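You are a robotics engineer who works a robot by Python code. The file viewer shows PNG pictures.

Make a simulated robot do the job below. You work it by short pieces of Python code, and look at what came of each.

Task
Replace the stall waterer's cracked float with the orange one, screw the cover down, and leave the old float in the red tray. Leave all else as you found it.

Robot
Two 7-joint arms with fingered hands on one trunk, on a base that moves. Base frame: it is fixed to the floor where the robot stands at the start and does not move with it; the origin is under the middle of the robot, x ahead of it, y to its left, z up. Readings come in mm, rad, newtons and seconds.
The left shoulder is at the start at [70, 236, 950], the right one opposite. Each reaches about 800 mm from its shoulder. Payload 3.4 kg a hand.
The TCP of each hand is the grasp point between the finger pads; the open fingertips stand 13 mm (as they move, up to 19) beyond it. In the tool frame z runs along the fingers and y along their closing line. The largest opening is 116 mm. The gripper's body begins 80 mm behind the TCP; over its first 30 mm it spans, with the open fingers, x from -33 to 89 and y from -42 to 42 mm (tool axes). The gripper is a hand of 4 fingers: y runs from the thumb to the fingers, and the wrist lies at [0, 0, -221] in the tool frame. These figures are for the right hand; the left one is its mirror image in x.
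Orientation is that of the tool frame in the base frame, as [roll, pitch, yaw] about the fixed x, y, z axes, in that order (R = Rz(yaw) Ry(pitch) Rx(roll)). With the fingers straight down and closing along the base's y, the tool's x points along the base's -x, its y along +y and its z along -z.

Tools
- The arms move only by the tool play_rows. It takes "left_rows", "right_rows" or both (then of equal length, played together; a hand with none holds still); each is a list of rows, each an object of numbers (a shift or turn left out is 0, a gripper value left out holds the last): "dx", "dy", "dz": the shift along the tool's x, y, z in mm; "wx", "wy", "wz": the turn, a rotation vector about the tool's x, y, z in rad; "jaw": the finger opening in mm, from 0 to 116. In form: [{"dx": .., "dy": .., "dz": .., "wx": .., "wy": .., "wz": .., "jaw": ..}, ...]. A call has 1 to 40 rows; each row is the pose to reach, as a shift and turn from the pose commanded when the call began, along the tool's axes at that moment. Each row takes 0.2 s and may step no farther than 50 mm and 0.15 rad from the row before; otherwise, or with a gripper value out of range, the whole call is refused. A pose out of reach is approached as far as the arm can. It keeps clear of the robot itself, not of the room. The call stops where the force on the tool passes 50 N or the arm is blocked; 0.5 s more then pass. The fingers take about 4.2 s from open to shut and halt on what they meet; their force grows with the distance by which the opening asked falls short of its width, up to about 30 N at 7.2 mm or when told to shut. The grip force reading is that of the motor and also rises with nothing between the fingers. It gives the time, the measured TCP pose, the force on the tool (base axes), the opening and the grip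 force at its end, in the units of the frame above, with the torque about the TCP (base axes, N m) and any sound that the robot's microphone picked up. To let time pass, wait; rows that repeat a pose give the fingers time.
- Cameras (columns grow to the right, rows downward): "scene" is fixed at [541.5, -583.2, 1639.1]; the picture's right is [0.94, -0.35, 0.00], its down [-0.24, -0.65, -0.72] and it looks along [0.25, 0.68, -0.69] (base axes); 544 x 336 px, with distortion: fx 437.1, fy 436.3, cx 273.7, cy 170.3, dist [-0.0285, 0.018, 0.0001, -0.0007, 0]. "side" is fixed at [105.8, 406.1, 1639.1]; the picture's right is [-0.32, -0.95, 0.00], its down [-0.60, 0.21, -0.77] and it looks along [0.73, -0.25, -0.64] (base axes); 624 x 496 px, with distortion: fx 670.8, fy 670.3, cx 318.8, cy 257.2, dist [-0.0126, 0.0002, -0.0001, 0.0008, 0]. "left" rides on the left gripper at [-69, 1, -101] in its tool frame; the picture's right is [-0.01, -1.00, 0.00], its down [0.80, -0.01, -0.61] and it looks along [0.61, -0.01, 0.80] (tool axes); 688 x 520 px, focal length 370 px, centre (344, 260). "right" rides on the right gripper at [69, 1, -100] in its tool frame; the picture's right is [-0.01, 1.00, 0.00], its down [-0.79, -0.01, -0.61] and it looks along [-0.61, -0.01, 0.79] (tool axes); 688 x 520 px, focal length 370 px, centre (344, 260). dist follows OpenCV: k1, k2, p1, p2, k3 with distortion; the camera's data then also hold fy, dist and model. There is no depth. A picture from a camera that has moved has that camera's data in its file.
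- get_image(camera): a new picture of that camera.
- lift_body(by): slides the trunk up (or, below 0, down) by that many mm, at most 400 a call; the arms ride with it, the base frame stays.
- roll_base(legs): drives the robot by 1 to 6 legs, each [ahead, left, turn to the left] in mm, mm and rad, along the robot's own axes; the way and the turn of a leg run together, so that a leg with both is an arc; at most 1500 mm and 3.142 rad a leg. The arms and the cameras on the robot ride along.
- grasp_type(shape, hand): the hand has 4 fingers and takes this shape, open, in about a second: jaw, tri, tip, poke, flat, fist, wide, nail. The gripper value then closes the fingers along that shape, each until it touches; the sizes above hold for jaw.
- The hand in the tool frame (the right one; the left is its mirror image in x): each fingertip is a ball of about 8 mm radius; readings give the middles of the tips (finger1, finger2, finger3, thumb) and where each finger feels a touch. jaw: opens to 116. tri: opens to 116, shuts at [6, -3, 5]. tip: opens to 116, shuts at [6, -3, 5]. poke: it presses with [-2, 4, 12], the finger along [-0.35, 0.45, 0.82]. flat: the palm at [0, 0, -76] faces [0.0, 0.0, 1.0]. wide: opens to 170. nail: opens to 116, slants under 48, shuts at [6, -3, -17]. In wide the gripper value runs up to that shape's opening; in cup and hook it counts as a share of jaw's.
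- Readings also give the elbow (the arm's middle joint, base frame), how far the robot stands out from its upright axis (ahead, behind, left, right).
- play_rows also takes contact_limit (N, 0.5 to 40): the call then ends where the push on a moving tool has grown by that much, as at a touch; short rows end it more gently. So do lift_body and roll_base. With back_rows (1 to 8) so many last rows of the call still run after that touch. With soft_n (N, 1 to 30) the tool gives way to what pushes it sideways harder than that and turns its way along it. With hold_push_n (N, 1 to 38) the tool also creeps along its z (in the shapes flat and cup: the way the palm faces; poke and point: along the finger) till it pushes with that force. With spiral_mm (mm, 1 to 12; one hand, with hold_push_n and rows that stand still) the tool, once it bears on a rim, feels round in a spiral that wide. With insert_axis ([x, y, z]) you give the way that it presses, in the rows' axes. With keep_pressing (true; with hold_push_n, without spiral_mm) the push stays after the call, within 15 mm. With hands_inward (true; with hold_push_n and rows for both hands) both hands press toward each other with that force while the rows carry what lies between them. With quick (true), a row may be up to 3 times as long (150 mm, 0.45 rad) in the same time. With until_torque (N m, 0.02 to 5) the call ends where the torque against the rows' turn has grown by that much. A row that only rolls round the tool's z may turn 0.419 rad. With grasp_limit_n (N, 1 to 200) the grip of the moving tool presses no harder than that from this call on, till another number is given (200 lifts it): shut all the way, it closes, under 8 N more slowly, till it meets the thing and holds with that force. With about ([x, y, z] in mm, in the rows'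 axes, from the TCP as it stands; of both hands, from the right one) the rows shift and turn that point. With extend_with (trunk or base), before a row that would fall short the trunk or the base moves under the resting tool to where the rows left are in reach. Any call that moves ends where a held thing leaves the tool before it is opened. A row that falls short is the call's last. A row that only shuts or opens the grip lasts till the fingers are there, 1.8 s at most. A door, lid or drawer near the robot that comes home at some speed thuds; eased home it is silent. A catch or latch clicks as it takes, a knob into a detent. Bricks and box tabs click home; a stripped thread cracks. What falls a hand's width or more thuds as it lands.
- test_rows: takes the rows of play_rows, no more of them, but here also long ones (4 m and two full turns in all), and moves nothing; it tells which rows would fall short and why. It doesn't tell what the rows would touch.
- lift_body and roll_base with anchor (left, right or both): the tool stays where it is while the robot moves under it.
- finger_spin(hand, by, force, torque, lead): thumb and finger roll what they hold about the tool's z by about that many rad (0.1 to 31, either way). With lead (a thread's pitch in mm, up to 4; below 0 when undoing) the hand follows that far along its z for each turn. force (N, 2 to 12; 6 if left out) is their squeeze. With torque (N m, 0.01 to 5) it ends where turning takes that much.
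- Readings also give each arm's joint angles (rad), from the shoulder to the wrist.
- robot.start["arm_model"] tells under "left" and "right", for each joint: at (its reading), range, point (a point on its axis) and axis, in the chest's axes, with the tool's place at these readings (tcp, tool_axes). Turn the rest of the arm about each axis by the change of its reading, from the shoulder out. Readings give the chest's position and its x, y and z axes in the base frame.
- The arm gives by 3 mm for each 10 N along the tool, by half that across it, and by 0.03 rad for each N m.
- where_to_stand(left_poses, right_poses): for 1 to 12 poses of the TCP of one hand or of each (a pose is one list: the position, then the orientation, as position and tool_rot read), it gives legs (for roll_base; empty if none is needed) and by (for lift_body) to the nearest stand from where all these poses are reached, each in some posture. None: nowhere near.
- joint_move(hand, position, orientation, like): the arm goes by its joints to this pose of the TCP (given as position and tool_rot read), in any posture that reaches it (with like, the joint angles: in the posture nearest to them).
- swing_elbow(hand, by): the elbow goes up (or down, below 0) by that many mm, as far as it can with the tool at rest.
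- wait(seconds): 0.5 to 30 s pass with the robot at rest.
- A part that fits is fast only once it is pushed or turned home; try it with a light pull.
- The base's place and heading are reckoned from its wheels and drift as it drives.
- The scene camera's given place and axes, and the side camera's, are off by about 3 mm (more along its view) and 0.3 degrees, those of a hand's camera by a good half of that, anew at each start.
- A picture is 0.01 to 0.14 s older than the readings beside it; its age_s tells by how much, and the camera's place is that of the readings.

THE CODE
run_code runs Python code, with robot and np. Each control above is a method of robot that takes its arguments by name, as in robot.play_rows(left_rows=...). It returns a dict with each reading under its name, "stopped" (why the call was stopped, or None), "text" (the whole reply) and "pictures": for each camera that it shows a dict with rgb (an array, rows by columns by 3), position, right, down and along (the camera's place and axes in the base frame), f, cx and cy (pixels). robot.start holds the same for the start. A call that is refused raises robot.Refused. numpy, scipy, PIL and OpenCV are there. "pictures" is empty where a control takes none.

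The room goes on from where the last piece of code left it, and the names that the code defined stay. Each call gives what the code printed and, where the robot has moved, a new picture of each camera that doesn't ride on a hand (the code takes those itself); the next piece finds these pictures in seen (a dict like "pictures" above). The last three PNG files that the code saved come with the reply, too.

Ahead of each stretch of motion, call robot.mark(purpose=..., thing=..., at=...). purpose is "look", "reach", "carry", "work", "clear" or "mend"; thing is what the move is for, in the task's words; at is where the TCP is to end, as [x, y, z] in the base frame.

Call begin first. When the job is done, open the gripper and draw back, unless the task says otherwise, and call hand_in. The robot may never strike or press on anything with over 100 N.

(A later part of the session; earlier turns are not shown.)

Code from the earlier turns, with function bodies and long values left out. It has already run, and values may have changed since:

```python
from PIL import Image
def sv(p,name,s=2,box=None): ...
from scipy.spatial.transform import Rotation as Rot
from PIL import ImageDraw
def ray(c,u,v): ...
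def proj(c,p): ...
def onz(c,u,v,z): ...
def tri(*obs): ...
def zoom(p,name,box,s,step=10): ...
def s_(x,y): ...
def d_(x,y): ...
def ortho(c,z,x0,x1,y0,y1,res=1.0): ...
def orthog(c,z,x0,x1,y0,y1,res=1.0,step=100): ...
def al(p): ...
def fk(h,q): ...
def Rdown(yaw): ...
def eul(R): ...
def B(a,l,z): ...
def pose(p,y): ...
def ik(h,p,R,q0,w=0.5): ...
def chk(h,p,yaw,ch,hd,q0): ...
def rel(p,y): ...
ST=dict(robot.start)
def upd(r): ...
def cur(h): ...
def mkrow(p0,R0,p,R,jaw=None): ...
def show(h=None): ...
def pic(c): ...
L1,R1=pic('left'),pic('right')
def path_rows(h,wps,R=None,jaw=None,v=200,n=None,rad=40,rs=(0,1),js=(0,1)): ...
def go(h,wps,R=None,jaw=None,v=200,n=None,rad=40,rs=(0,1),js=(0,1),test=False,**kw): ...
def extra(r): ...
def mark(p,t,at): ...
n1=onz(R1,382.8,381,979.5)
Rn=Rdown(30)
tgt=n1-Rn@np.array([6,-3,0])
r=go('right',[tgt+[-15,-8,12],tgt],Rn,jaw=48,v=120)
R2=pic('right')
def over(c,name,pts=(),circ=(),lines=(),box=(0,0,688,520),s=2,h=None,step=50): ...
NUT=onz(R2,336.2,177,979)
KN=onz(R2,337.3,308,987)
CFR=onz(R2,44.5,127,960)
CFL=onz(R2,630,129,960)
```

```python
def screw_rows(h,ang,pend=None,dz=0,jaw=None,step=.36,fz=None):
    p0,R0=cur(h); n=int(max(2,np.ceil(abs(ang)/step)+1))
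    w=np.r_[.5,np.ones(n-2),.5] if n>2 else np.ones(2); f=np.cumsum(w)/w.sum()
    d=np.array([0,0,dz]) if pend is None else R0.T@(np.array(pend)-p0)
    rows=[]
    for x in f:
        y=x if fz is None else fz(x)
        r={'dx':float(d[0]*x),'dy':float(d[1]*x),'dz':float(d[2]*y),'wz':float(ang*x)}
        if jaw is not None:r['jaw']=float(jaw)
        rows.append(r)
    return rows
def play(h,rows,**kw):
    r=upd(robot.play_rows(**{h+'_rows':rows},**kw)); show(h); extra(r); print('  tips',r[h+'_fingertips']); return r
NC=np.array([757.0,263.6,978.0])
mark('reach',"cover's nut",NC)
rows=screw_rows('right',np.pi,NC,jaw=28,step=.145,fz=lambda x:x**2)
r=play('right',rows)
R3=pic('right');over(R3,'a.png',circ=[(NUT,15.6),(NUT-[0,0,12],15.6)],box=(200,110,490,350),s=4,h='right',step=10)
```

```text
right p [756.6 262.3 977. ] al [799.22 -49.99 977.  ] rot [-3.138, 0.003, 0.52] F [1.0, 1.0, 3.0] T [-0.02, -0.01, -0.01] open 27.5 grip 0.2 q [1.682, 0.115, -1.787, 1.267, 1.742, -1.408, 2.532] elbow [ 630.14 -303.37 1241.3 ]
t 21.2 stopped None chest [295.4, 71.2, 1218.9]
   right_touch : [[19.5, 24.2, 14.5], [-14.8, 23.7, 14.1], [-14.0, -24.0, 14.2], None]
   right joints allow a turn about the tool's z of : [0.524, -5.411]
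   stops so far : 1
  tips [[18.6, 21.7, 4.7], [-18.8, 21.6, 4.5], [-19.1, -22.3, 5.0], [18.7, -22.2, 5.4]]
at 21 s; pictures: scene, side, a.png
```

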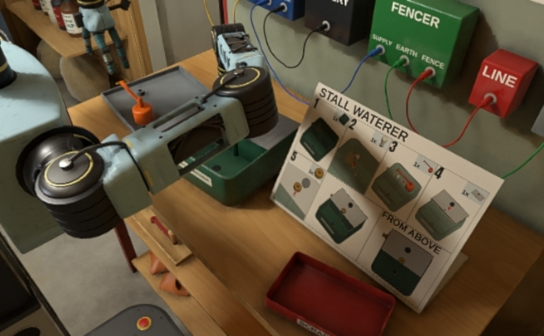

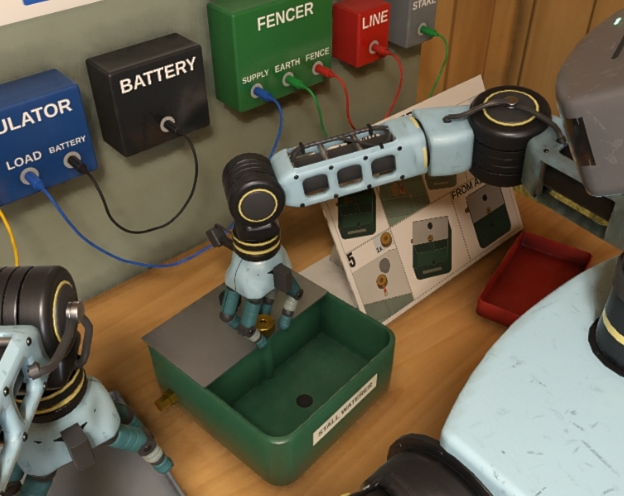

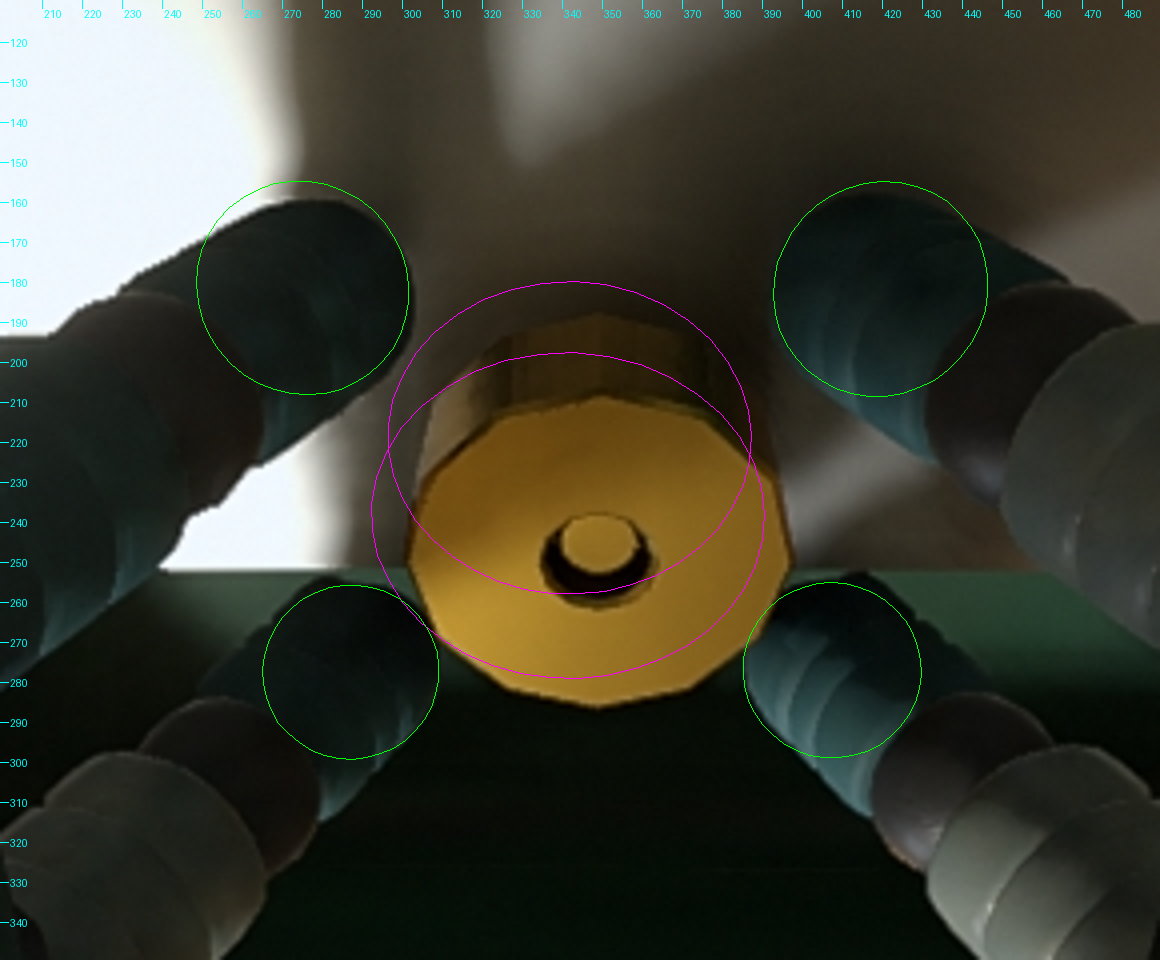

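```python
print(tri((R2,336.2,177),(R3,349.2,251)))
print(tri((R2,336.2-2.5,177-2),(R3,349.2-2.5,251-2)))
print(onz(R2,336.2,177,981.7),onz(R3,349.2,251,981.7))
print(np.linalg.norm(onz(R2,296.5,177,981.7)-onz(R2,376,177,981.7)),np.linalg.norm(onz(R3,300.5,251,981.7)-onz(R3,398,251,981.7)))
```

```text
(array([756.14, 263.15, 982.07]), [1.2, 1.2])
(array([756.  , 262.94, 980.71]), [0.4, 0.4])
[755.68 264.31 981.7 ] [756.5  261.91 981.7 ]
31.292451015933146 30.74430319014989
at 21 s; pictures: none, as the robot has not moved
```

```python
NC=np.array([756.1,263.1,980.8])
mark('reach',"cover's nut",NC)
p0,R0=cur('right')
a=mkrow(p0,R0,NC,R0,22)
r=play('right',[a,dict(a,jaw=0),dict(a,jaw=0),dict(a,jaw=0)],grasp_limit_n=15)
R4=pic('right');over(R4,'a.png',box=(200,110,490,350),s=4,h='right',step=10)
```

```text
right p [755.9 263.  979.1] al [798.84 -49.08 979.1 ] rot [-3.138, 0.004, 0.52] F [1.4, -2.4, 0.5] T [-0.03, 0.04, -0.02] open 19.8 grip 15.1 q [1.684, 0.115, -1.784, 1.271, 1.742, -1.412, 2.534] elbow [ 630.14 -303.37 1241.3 ]
t 21.9 stopped stopped in row 2 (right hand): the held thing left the tool; the commanded pose is now the measured one chest [296.8, 70.8, 1219.4]
   right_touch : [[14.5, 7.7, 1.3], [-13.9, 7.9, 2.1], [-13.3, -7.2, 0.9], [14.2, -8.5, 1.5]]
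   right joints allow a turn about the tool's z of : [0.524, -5.411]
   stops so far : 1
   stopped in row 2 (right hand) : the held thing left the tool; the commanded pose is now the measured one
  tips [[19.5, 10.5, 1.4], [-18.7, 10.6, 1.6], [-18.9, -10.1, 1.6], [19.0, -10.9, 1.3]]
at 22 s; pictures: scene, side, a.png
```

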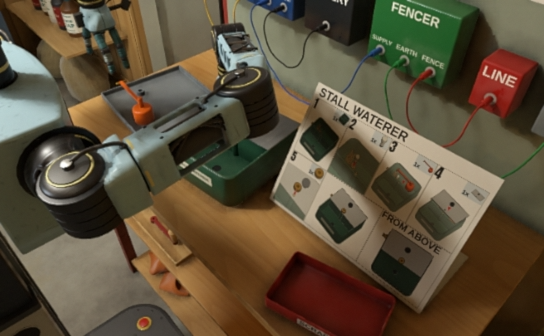

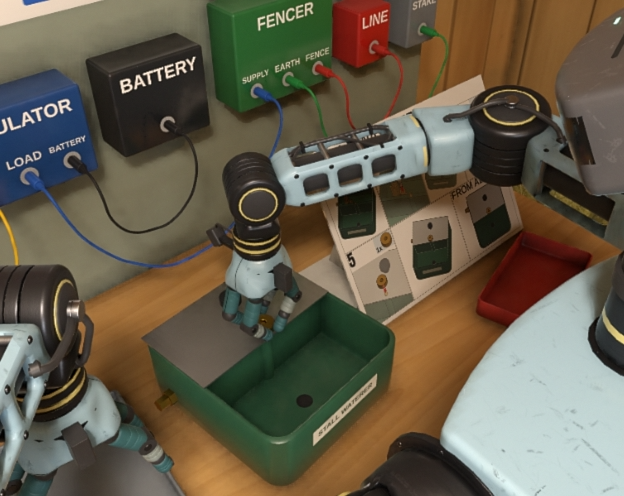

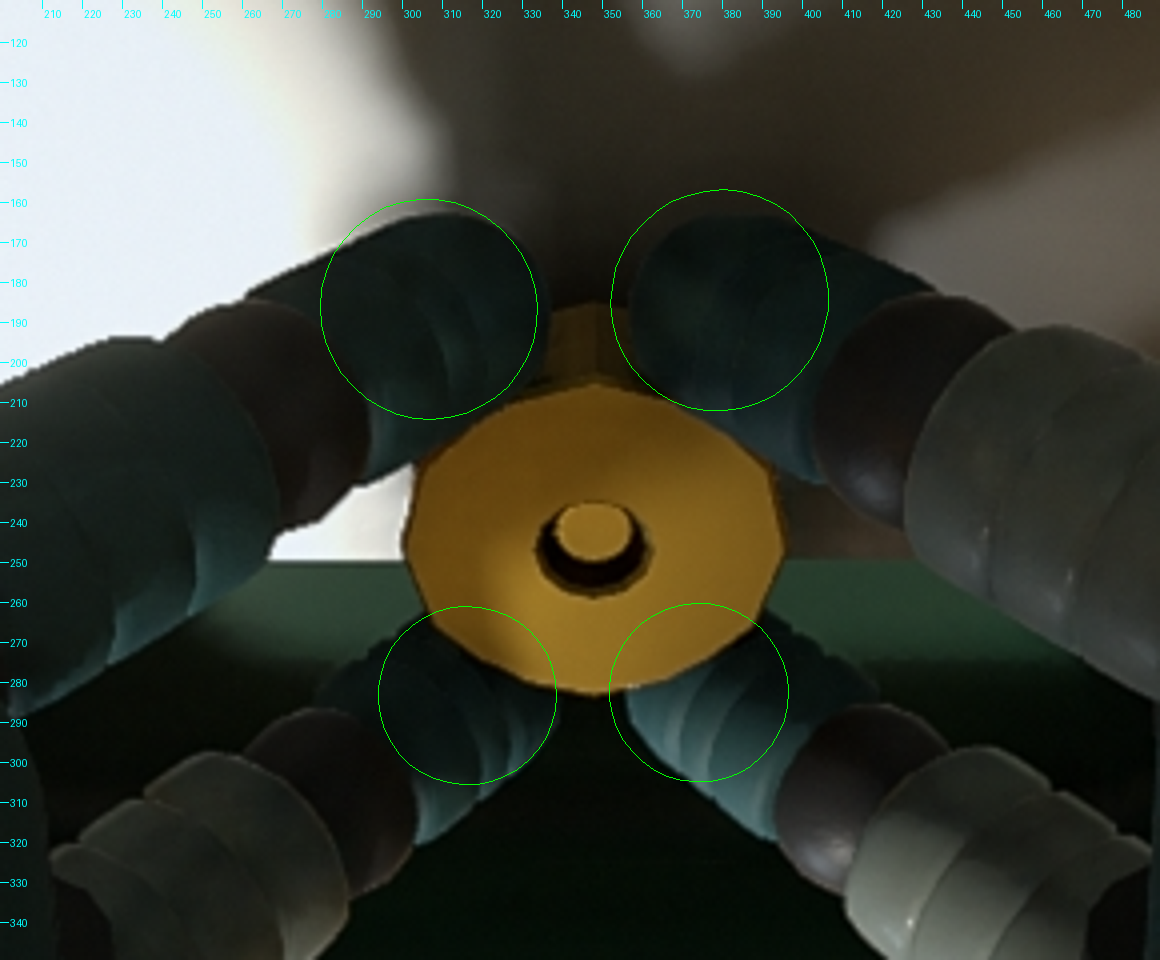

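```python
mark('work',"cover's nut (unscrew)",[756,263,980])
r=play('right',screw_rows('right',-5.2,dz=-1.0,step=.3),until_torque=1.2)
R5=pic('right');over(R5,'a.png',box=(200,110,490,350),s=4,h='right',step=10)
```

```text
right p [753.8 263.4 978.9] al [797.06 -47.9  978.9 ] rot [3.14, 0.003, -0.555] F [1.9, -2.6, 0.5] T [-0.05, -0.06, 0.0] open 12.6 grip 14.8 q [1.597, 0.129, -1.66, 1.274, 1.623, -1.494, -2.662] elbow [ 631.73 -305.78 1222.3 ]
t 26.3 stopped None chest [296.4, 70.6, 1219.6]
   right_touch : [[14.8, 7.1, 2.1], [-14.6, 4.9, 1.8], [-13.7, -7.0, 2.3], [14.7, -6.5, 2.1]]
   right joints allow a turn about the tool's z of : [5.585, -0.349]
   stops so far : 1
  tips [[19.6, 9.0, 1.7], [-18.9, 8.1, 1.7], [-18.8, -8.9, 1.6], [20.6, -6.9, 1.6]]
at 26 s; pictures: scene, side, a.png
```

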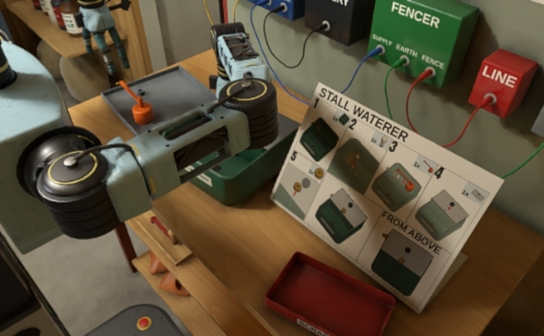

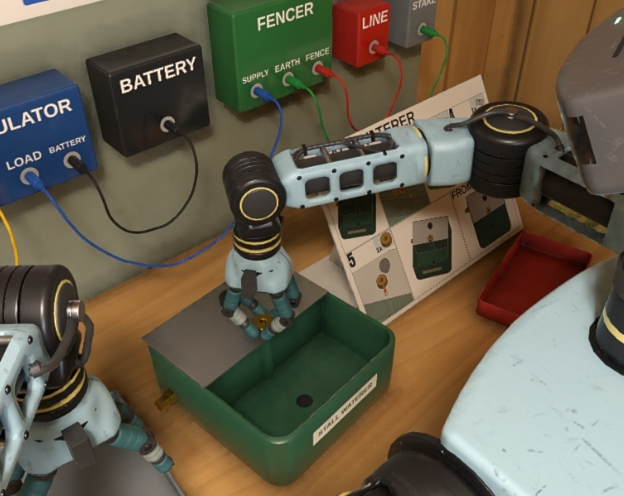

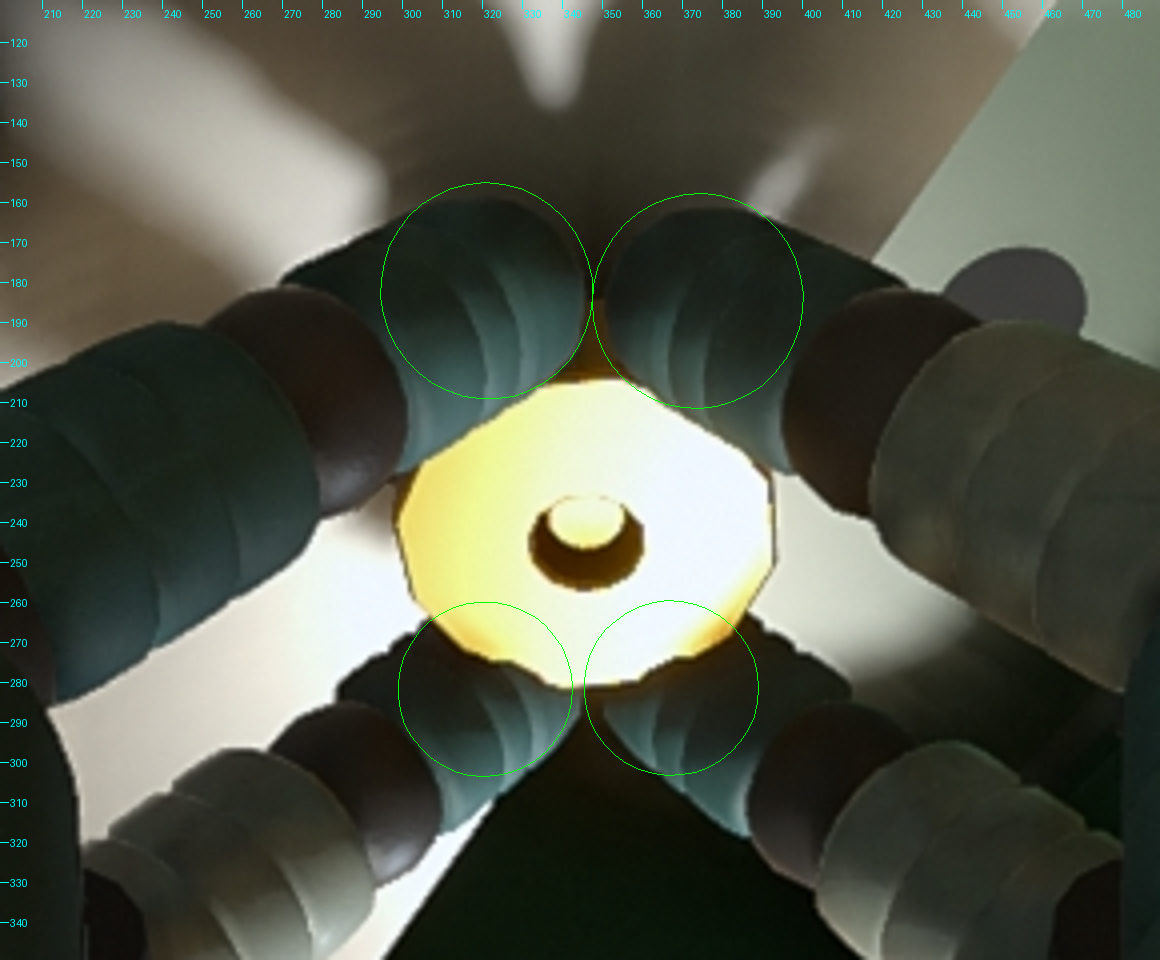

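```python
def regrip(h,ang,pend,lim=15,op=22):
    rows=screw_rows(h,ang,pend,jaw=op,step=.4)
    rows=[{'jaw':op}]+rows+[dict(rows[-1],jaw=0.)]
    return play(h,rows,grasp_limit_n=lim)
r=regrip('right',5.2,[756.0,263.0,980.0])
R6=pic('right');over(R6,'a.png',box=(270,160,420,310),s=5,step=10)
```

```text
right p [756.6 263.6 979.6] al [799.72 -48.8  979.6 ] rot [-3.139, 0.004, 0.522] F [-1.7, -2.1, -0.1] T [0.01, 0.05, -0.02] open 5.6 grip 11.1 q [1.682, 0.113, -1.78, 1.257, 1.745, -1.417, 2.522] elbow [ 631.17 -301.42 1243.5 ]
t 32.0 stopped None chest [296.6, 70.8, 1218.1]
   right_touch : [None, [-14.2, 10.2, 4.2], [-14.1, -10.5, 3.5], None]
   right joints allow a turn about the tool's z of : [0.524, -5.411]
   stops so far : 1
  tips [[19.1, 6.8, 4.4], [-19.3, 11.9, 3.4], [-19.3, -14.4, 4.7], [18.7, -6.5, 2.8]]
at 32 s; pictures: scene, side, a.png
```

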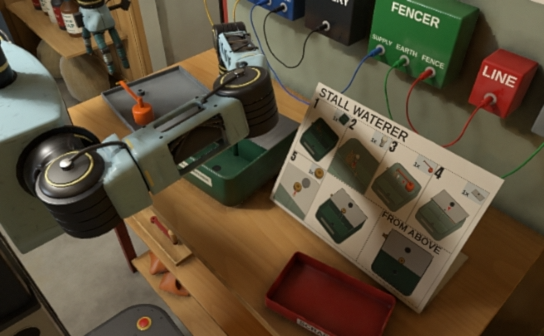

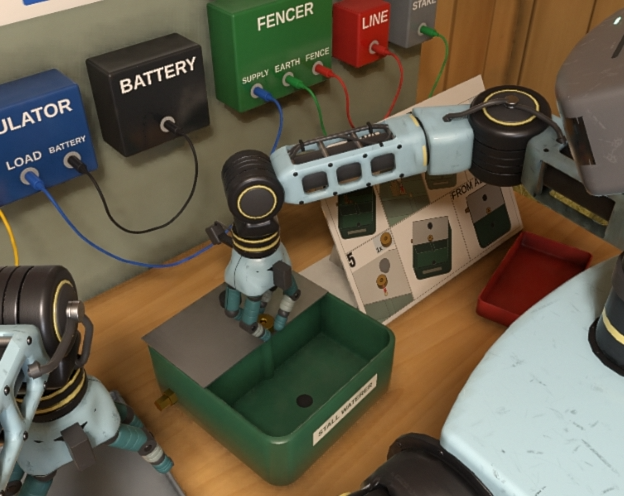

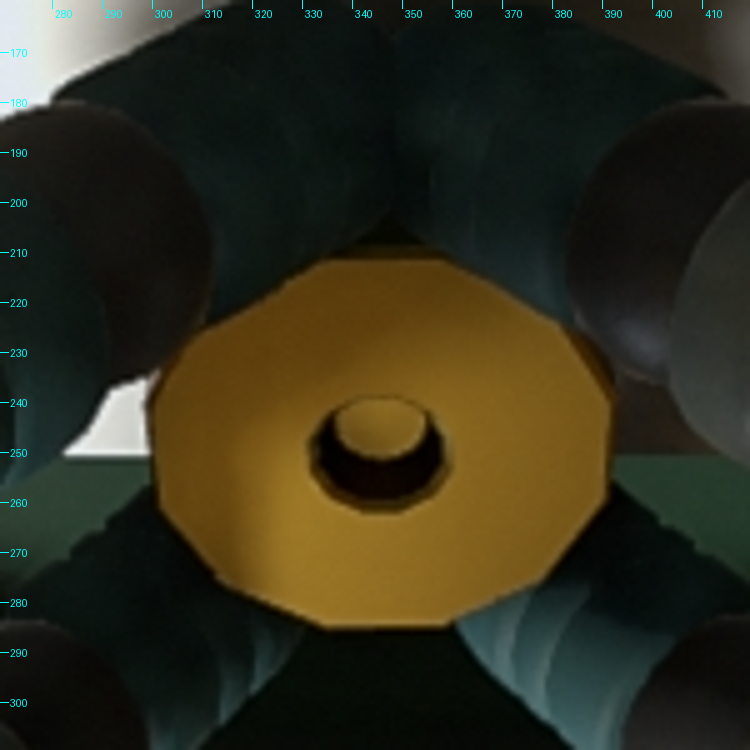

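```python
rows=screw_rows('right',-5.2,dz=-2.8,step=.33,jaw=0)
for x in rows:x['dx']=-1.0
rows=[{'dx':-1.0,'jaw':0.}]+rows
r=play('right',rows,until_torque=1.2,grasp_limit_n=20)
R7=pic('right');over(R7,'a.png',box=(270,160,420,310),s=5,step=10)
```

```text
right p [756.1 261.9 980.7] al [798.6  -50.17 980.7 ] rot [3.135, 0.007, -0.558] F [-1.6, -4.9, -2.5] T [-0.05, -0.05, -0.01] open 4.2 grip 19.6 q [1.59, 0.133, -1.649, 1.271, 1.618, -1.503, -2.662] elbow [ 632.63 -307.78 1222.3 ]
t 36.1 stopped None chest [297.1, 70.3, 1219.7]
   right_touch : [[16.8, 3.0, 4.6], [-13.6, 6.4, 3.1], [-13.4, -8.0, 2.6], None]
   right joints allow a turn about the tool's z of : [5.585, -0.349]
   stops so far : 1
  tips [[19.1, 6.8, 4.4], [-18.7, 7.6, 3.2], [-18.7, -11.7, 2.9], [20.4, -4.1, 2.3]]
at 36 s; pictures: scene, side, a.png
```

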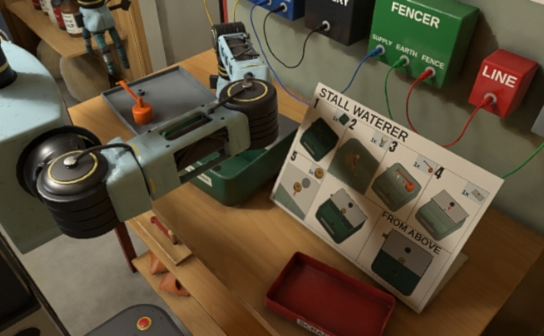

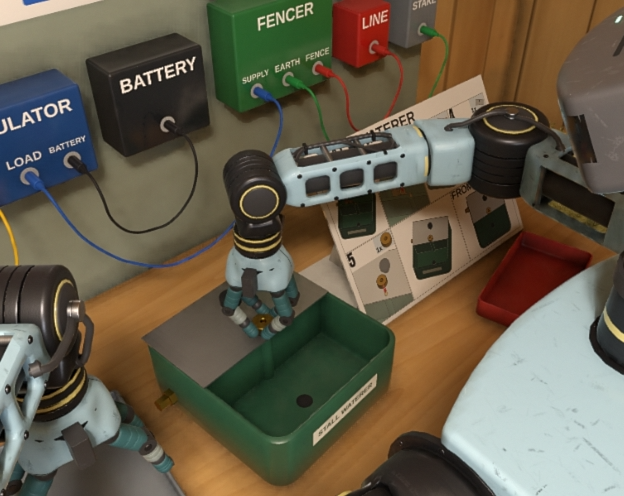

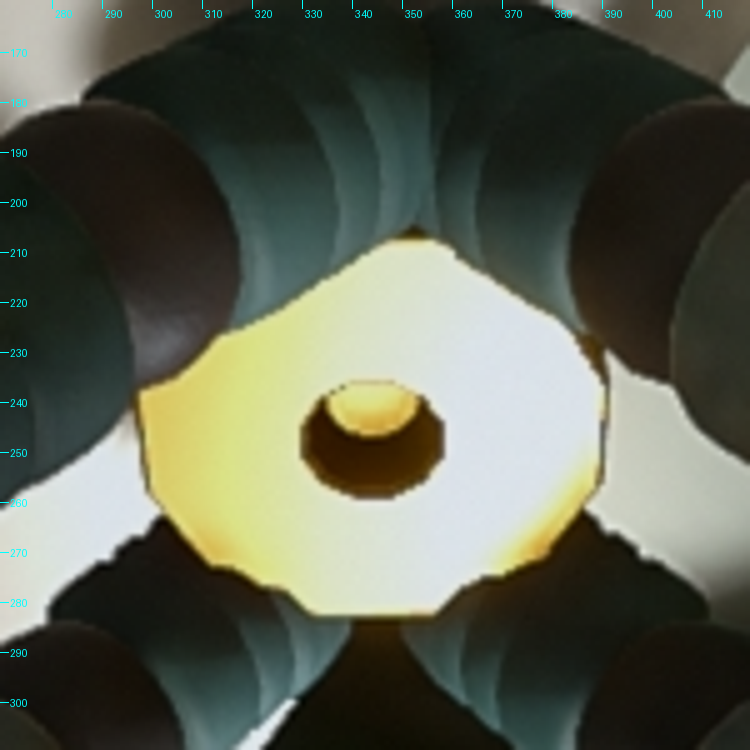

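```python
Rn=Rdown(-150)
NAX=np.array([756.0,263.0,0])
tg=NAX-Rn@np.array([19,0,0]);tg[2]=982.0
mark('reach',"cover's nut",tg)
p0,R0=cur('right')
ang=2*np.pi+Rot.from_matrix(R0.T@Rn).as_rotvec()[2];print(ang)
d=R0.T@(tg-p0)
rows=[{'jaw':24.}]
a1=ang-1.1
for x in np.r_[.04,np.linspace(.12,1,11)]: rows.append({'wz':float(a1*x),'jaw':24.})
for i,x in enumerate(np.arange(1,10)/9):
    g=np.clip((x-.2)/.8,0,1); g=g*g*(3-2*g)
    rows.append({'wz':float(a1+1.1*(x*1.15-.15*x*x)),'dx':float(d[0]*g),'dy':float(d[1]*g),'dz':0.,'jaw':float(min(40,24+5*(i+1)))})
r=play('right',rows)
R8=pic('right');over(R8,'a.png',circ=[(NAX+[0,0,983.3],15.5)],box=(200,110,490,350),s=4,h='right',step=10)
```

```text
5.201618278901136
right p [740.5 254.2 983.4] al [781.24 -51.25 983.4 ] rot [-3.138, 0.002, 0.516] F [-0.6, -0.1, -0.3] T [-0.03, -0.01, -0.03] open 38.7 grip 0.0 q [1.672, 0.171, -1.74, 1.386, 1.7, -1.436, 2.608] elbow [ 629.41 -319.87 1240.4 ]
t 42.4 stopped None chest [296.3, 72.3, 1218.2]
   right joints allow a turn about the tool's z of : [0.349, -5.585]
   stops so far : 1
  tips [[19.5, 28.1, 5.6], [-18.8, 28.2, 5.0], [-18.0, -27.8, 4.8], [18.5, -28.1, 5.7]]
at 42 s; pictures: scene, side, a.png
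```

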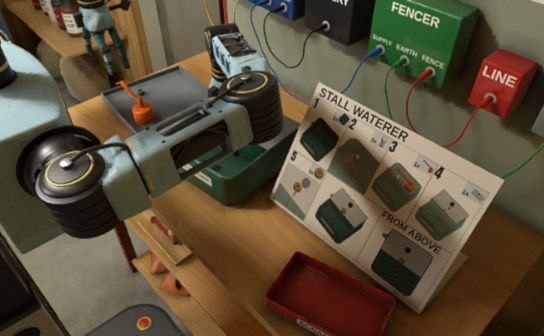

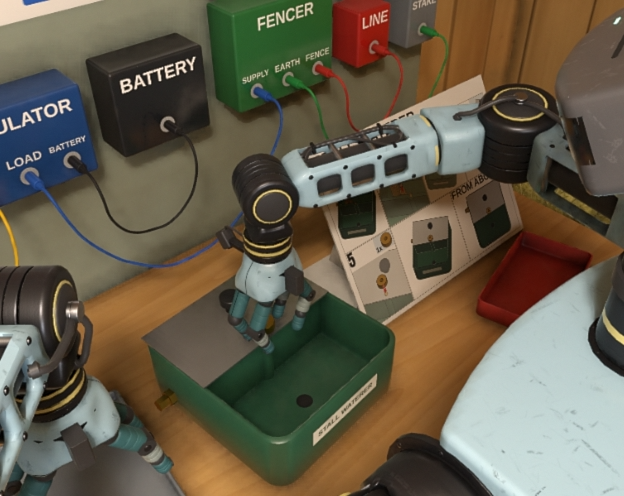

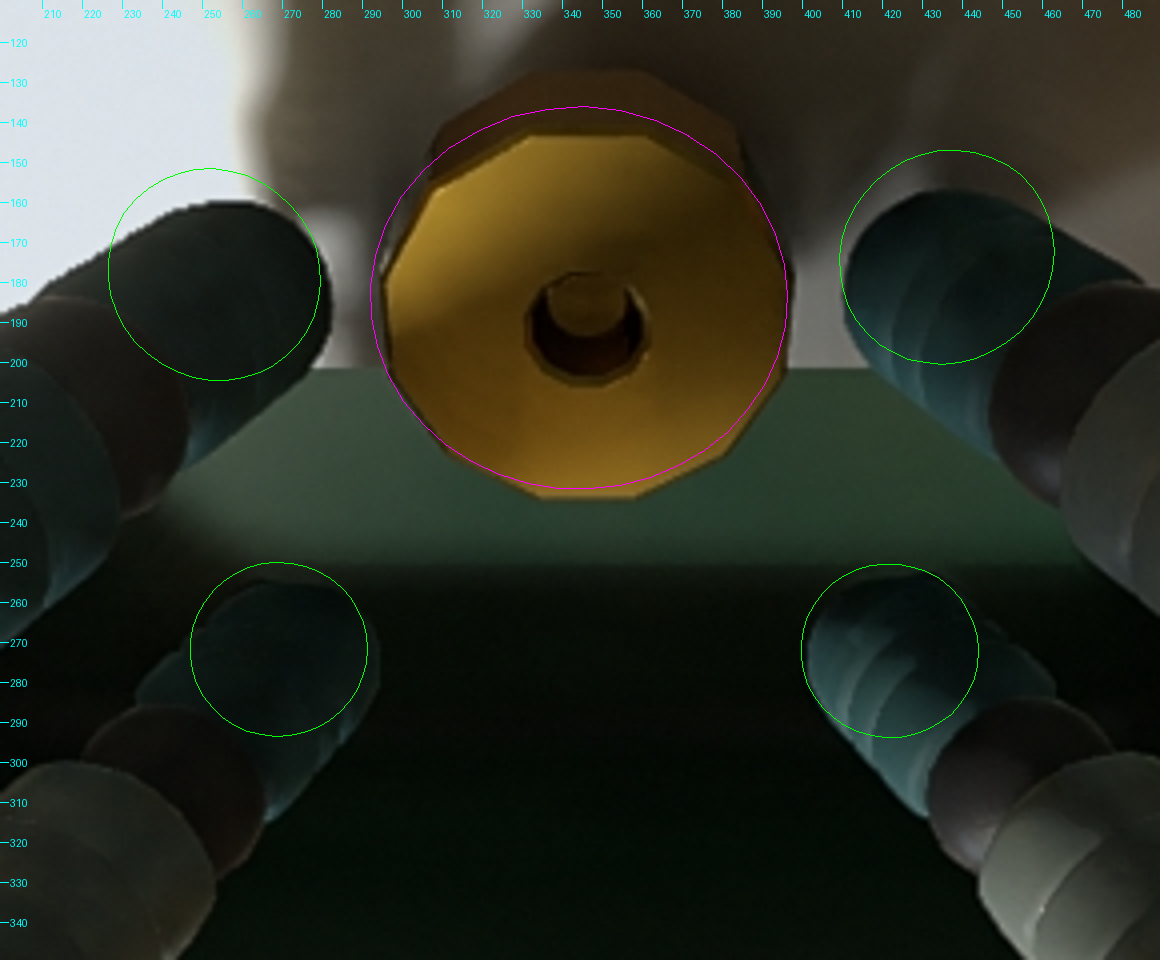

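```python
mark('work',"cover's nut (unscrew)",[740.5,254.2,985])
r=upd(robot.finger_spin(hand='right',by=-0.3,lead=-1.0,force=6)); print(r['text'])
R9=pic('right');over(R9,'a.png',circ=[(NAX+[0,0,983.3],15.5)],box=(200,110,490,350),s=4,h='right',step=10)
```

```text
t: 47.5
left_position: [496.8, 493.7, 1091.0]
left_tool_rot: [-3.14, -0.003, -2.785]
left_wrist_force: [-0.5, -0.5, 0.2]
left_mean force: [0.06, 0.05, -0.05]
left_wrist_torque: [0.01, 0.0, 0.0]
left_opening: 116.1
left_grip_force: 0.1
left_shape: jaw
left_fingertips: [[-19.2, 65.7, 4.3], [19.0, 66.3, 5.2], [18.2, -66.6, 4.8], [-18.9, -65.9, 4.6]]
left_joint angles: [0.204, 1.927, 0.01, 2.278, -1.161, 1.51, -0.909]
left_elbow: [194.8, 558.9, 1320.3]
right_position: [740.0, 251.4, 982.4]
right_tool_rot: [-3.139, 0.003, 0.817]
right_wrist_force: [3.0, -1.4, 0.1]
right_mean force: [1.53, -1.52, 0.17]
right_wrist_torque: [-0.01, 0.0, -0.09]
right_opening: 28.5
right_grip_force: 0.0
right_shape: tip
right_fingertips: [[18.2, 25.0, 5.1], [-19.2, 21.5, 4.1], [-18.1, -21.5, 4.6], [19.7, -22.0, 4.9]]
right_touch: [[19.1, 18.8, 5.3], -, -, -]
right_joint angles: [1.592, 0.178, -1.646, 1.382, 1.607, -1.506, 2.313]
right_elbow: [706.4, -52.9, 1224.2]
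trunk travel left (down, up): [-726.0, 214.0]
robot x, y, heading: [295.3, 68.5, 0.358]
stands out: [573.0, 263.0, 569.0, 318.0]
chest position: [296.6, 71.5, 1220.9]
chest axes: [[0.9375, 0.3479, -0.0027], [-0.3479, 0.9375, -0.0007], [0.0023, 0.0016, 1.0]]
stops so far: 1
fingers rolled: -0.297
strokes: 1
at 47 s; pictures: scene, side, a.png
```

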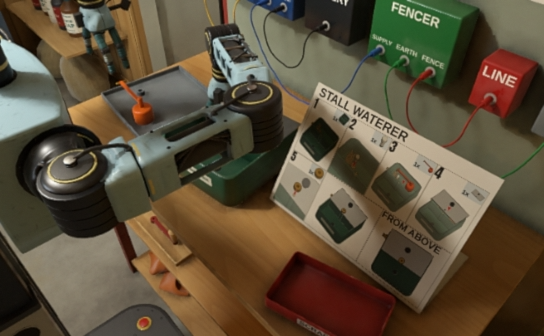

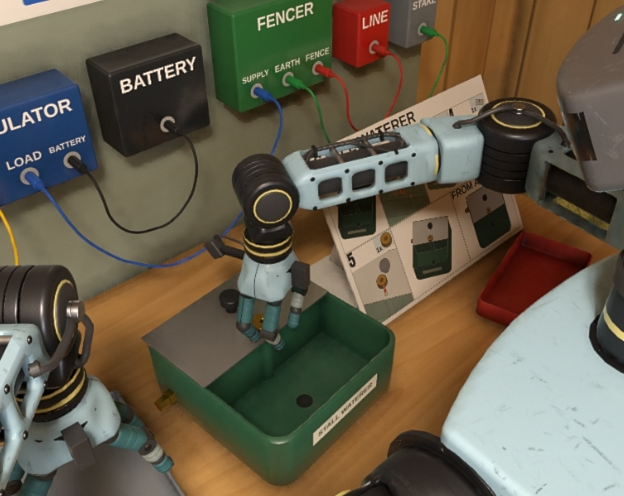

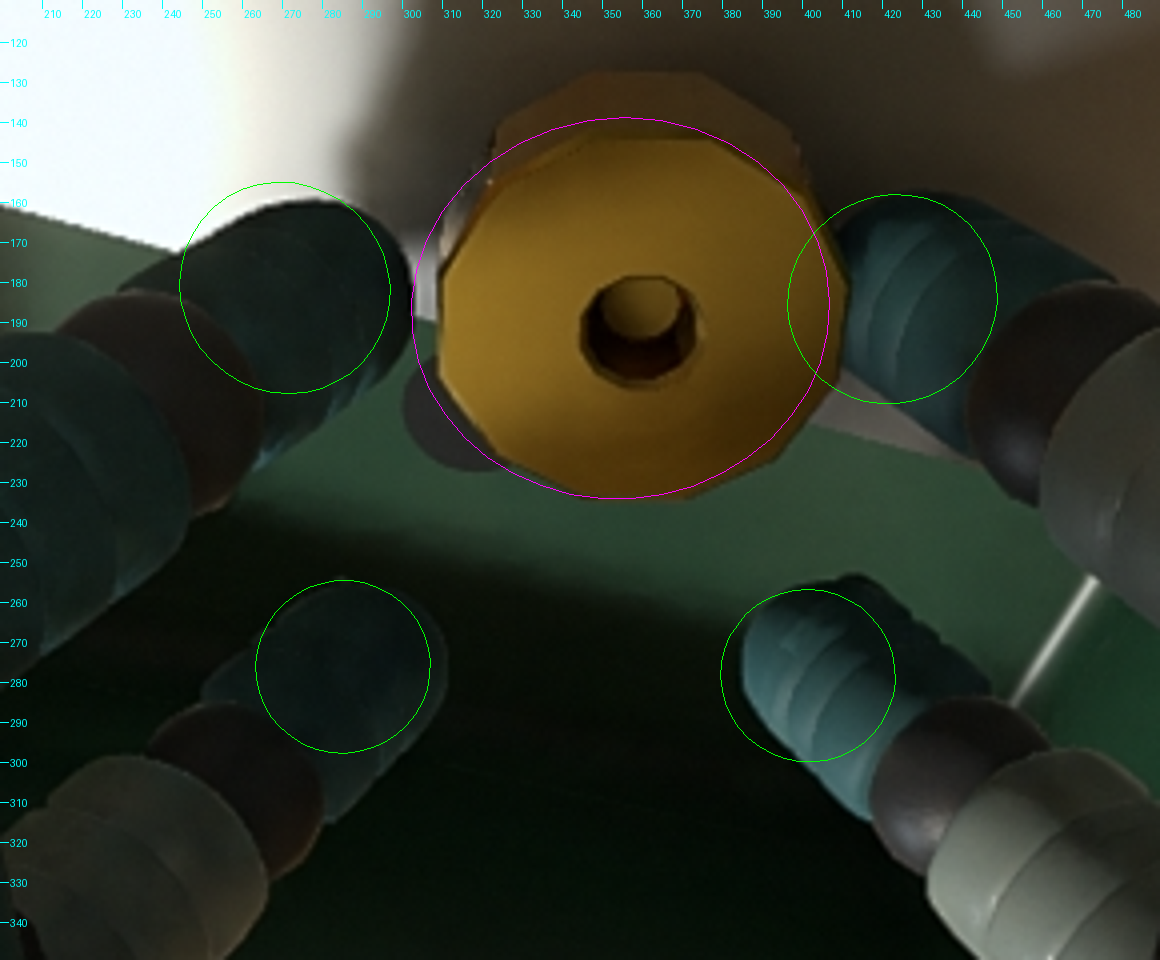

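```python
def fixcam(c,du,dv):
    c=dict(c);c['cx']=c['cx']+du;c['cy']=c['cy']+dv;return c
p0,R0=cur('right')
n9=onz(fixcam(R9,2.5,2),359.3,192,983.3);print(n9,onz(fixcam(R8,2.5,2),346,191.5,983.3),R0.T@(n9-p0))
def about_rows(h,axis,off,ang,z1,jaw=None,step=.145,pre=None):
    # turn by ang about the vertical through 'axis', with the tool point 'off' kept on it
    p0,R0=cur(h); n=int(np.ceil(abs(ang)/step)+1); w=np.r_[.5,np.ones(n-2),.5]; f=np.r_[0,np.cumsum(w)/w.sum()]
    rows=[]
    for x in f:
        R=R0@Rot.from_rotvec([0,0,ang*x]).as_matrix()
        p=np.array([axis[0],axis[1],0.])-R@np.array(off,float); p[2]=p0[2]+(z1-p0[2])*x
        d=R0.T@(p-p0); r={'dx':float(d[0]),'dy':float(d[1]),'dz':float(d[2]),'wz':float(ang*x)}
        if jaw is not None:r['jaw']=float(jaw)
        rows.append(r)
    return rows
NAX=np.array([755.6,263.0,0])
rows=about_rows('right',NAX,[18.5,0,0],-4.75,986.0,jaw=0)
rows=[dict(rows[0],jaw=28.5)]+rows
print(len(rows),rows[0]); print(robot.test_rows(right_rows=rows)['text'])
```

```text
[756.63 262.71 983.3 ] [755.47 262.95 983.3 ] [19.62  4.38 -0.97]
36 {'dx': 0.6344131070132769, 'dy': 3.4347050051180936, 'dz': -0.010808271641617006, 'wz': -0.0, 'jaw': 28.5}
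every row is in reach
right fingertips at the last pose, as now bent (base frame): [[739.0, 246.0, 981.0], [712.0, 273.0, 982.0], [741.0, 306.0, 982.0], [770.0, 281.0, 981.0]]
at 47 s; pictures: scene, side
```

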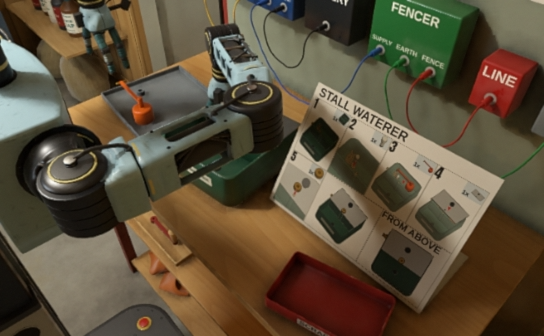

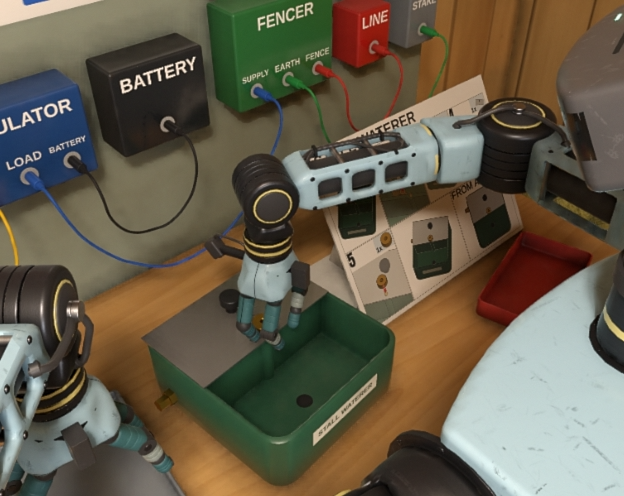

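```python
mark('work',"cover's nut (unscrew)",[740,273,986])
a=dict(rows[0]);a['dz']=-0.8
r=play('right',[a,dict(a,jaw=0.)],grasp_limit_n=12)
tp=np.array(r['right_fingertips'])
if max(abs(tp[1,1]),abs(tp[2,1]))<10:
    r=play('right',about_rows('right',NAX,[18.5,0,0],-4.75,986.0,jaw=0)[1:],until_torque=.6)
R10=pic('right');over(R10,'a.png',circ=[(NAX+[0,0,984],15.5)],box=(200,110,490,350),s=4,h='right',step=10)
```

```text
right p [741.8 251.4 982.9] al [781.36 -54.34 982.9 ] rot [-3.139, 0.005, 0.819] F [0.3, 0.2, 0.3] T [-0.02, -0.01, -0.04] open 17.5 grip 12.4 q [1.592, 0.183, -1.644, 1.381, 1.607, -1.508, 2.304] elbow [ 631.88 -323.83 1225.4 ]
t 49.6 stopped None chest [296.8, 71.7, 1221.2]
   right_touch : [[19.1, 17.1, 3.8], None, None, [18.3, -14.0, 3.4]]
   right joints allow a turn about the tool's z of : [0.698, -5.236]
   stops so far : 1
  tips [[19.4, 23.4, 3.8], [-19.1, 4.6, 4.2], [-19.4, -5.9, 4.3], [18.8, -19.0, 3.9]]
right p [744.2 275.4 984. ] al [792.83 -33.12 984.  ] rot [3.136, 0.007, -0.713] F [-0.3, 2.0, -6.0] T [0.06, 0.1, 0.01] open 16.8 grip 12.1 q [1.567, 0.096, -1.602, 1.262, 1.585, -1.536, -2.478] elbow [ 632.13 -298.35 1218.8 ]
t 57.0 stopped None chest [296.5, 71.8, 1219.7]
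   right_touch : [[18.7, 16.8, 5.5], None, None, [18.3, -14.3, 4.2]]
   right joints allow a turn about the tool's z of : [5.411, -0.524]
   stops so far : 1
  tips [[18.7, 21.4, 4.2], [-19.1, 4.6, 4.2], [-19.4, -5.9, 4.3], [18.0, -19.7, 3.9]]
at 57 s; pictures: scene, side, a.png
```

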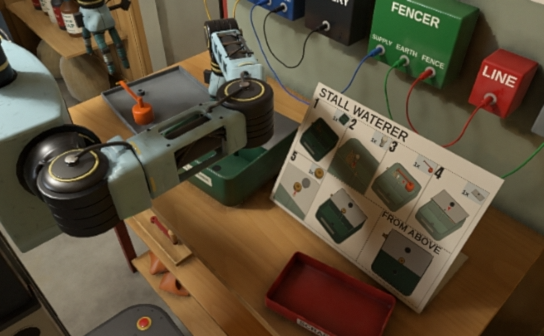

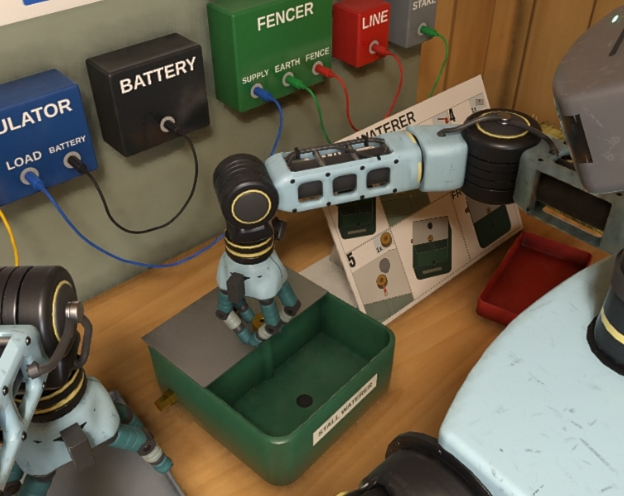

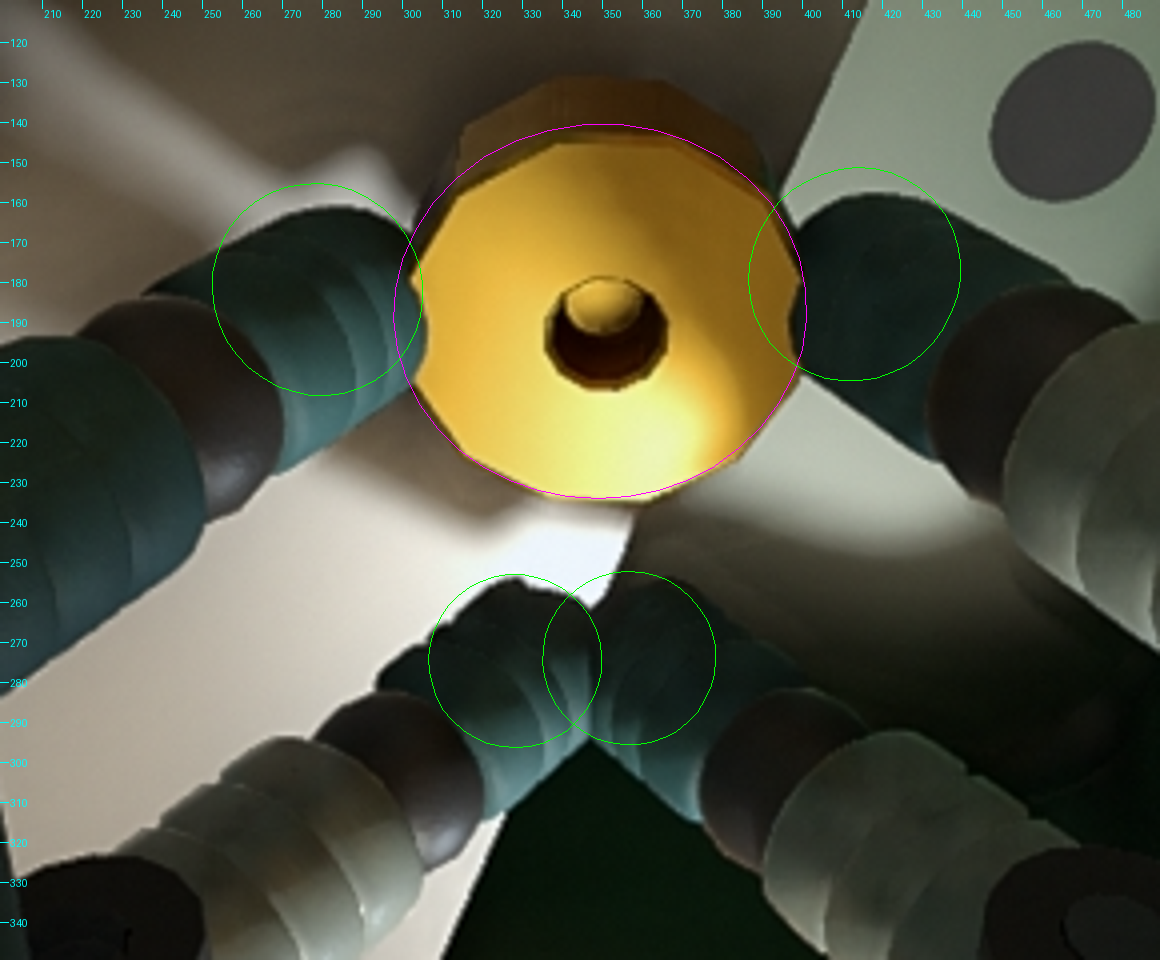

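```python
def windback(h,axis,ang,z1,off=18.5,a0=.7,a1=.85,jaw=36.,close=True):
    p0,R0=cur(h); sg=np.sign(ang); rows=[]
    def row(a,s):
        R=R0@Rot.from_rotvec([0,0,a]).as_matrix(); p=np.array([axis[0],axis[1],0.])-R@np.array([s,0,0.]); p[2]=z1
        d=R0.T@(p-p0); return {'dx':float(d[0]),'dy':float(d[1]),'dz':float(d[2]),'wz':float(a),'jaw':jaw}
    rows.append({'jaw':jaw})
    for x in np.arange(1,6)/5: rows.append(row(sg*a0*x,off*(1-x)))
    m=abs(ang)-a0-a1; n=int(np.ceil(m/.4))
    for x in np.arange(1,n+1)/n: rows.append(row(sg*(a0+m*x),0))
    for x in np.arange(1,7)/6: rows.append(row(sg*(a0+m+a1*x),off*x))
    if close: rows.append(dict(rows[-1],jaw=0.))
    return rows
NAX=np.array([756.0,263.2,0]); turns=(5.2*2+.3+4.75)/6.283
def undo_stroke():
    global turns
    z=981.3+turns
    r=play('right',windback('right',NAX,5.25,z-1.5),grasp_limit_n=12)
    if r['stopped']: return r
    r=play('right',about_rows('right',NAX,[18.5,0,0],-5.25,cur('right')[0][2]+2.8,jaw=0)[1:],until_torque=.6)
    turns+=5.25/6.283; print('turns',turns); return r
r=undo_stroke()
R11=pic('right');over(R11,'a.png',box=(200,110,490,350),s=4,step=10)
```

```text
right p [736.3 256.1 983.8] al [778.1  -47.88 983.8 ] rot [-3.138, 0.004, 0.316] F [1.0, -0.2, 0.2] T [-0.05, 0.0, 0.01] open 17.6 grip 11.8 q [1.576, 0.169, -1.625, 1.382, 1.59, -1.515, 2.822] elbow [ 628.95 -317.62 1221.5 ]
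t 66.3 stopped None chest [297.3, 71.4, 1221.2]
   right_touch : [[19.1, 15.9, 3.1], None, None, [17.5, -15.3, 4.9]]
   right joints allow a turn about the tool's z of : [0.175, -5.76]
   stops so far : 1
  tips [[18.1, 21.3, 4.1], [-19.2, 6.4, 4.7], [-19.4, -4.8, 4.0], [18.0, -19.7, 3.9]]
right p [741.  276.6 984.8] al [790.34 -30.78 984.8 ] rot [3.14, 0.006, -0.712] F [-5.3, 0.9, -4.7] T [0.1, 0.09, -0.08] open 17.1 grip 11.4 q [1.555, 0.091, -1.587, 1.26, 1.566, -1.545, -2.478] elbow [ 631.27 -294.96 1215.6 ]
t 74.4 stopped None chest [294.4, 71.9, 1219.4]
   right_touch : [[19.2, 16.3, 5.2], None, None, [17.9, -14.9, 3.8]]
   right joints allow a turn about the tool's z of : [5.411, -0.524]
   stops so far : 1
  tips [[19.0, 21.5, 4.5], [-19.2, 6.4, 4.7], [-19.4, -4.8, 4.0], [18.0, -19.7, 3.9]]
turns 3.2946044883017667
at 74 s; pictures: scene, side, a.png
```

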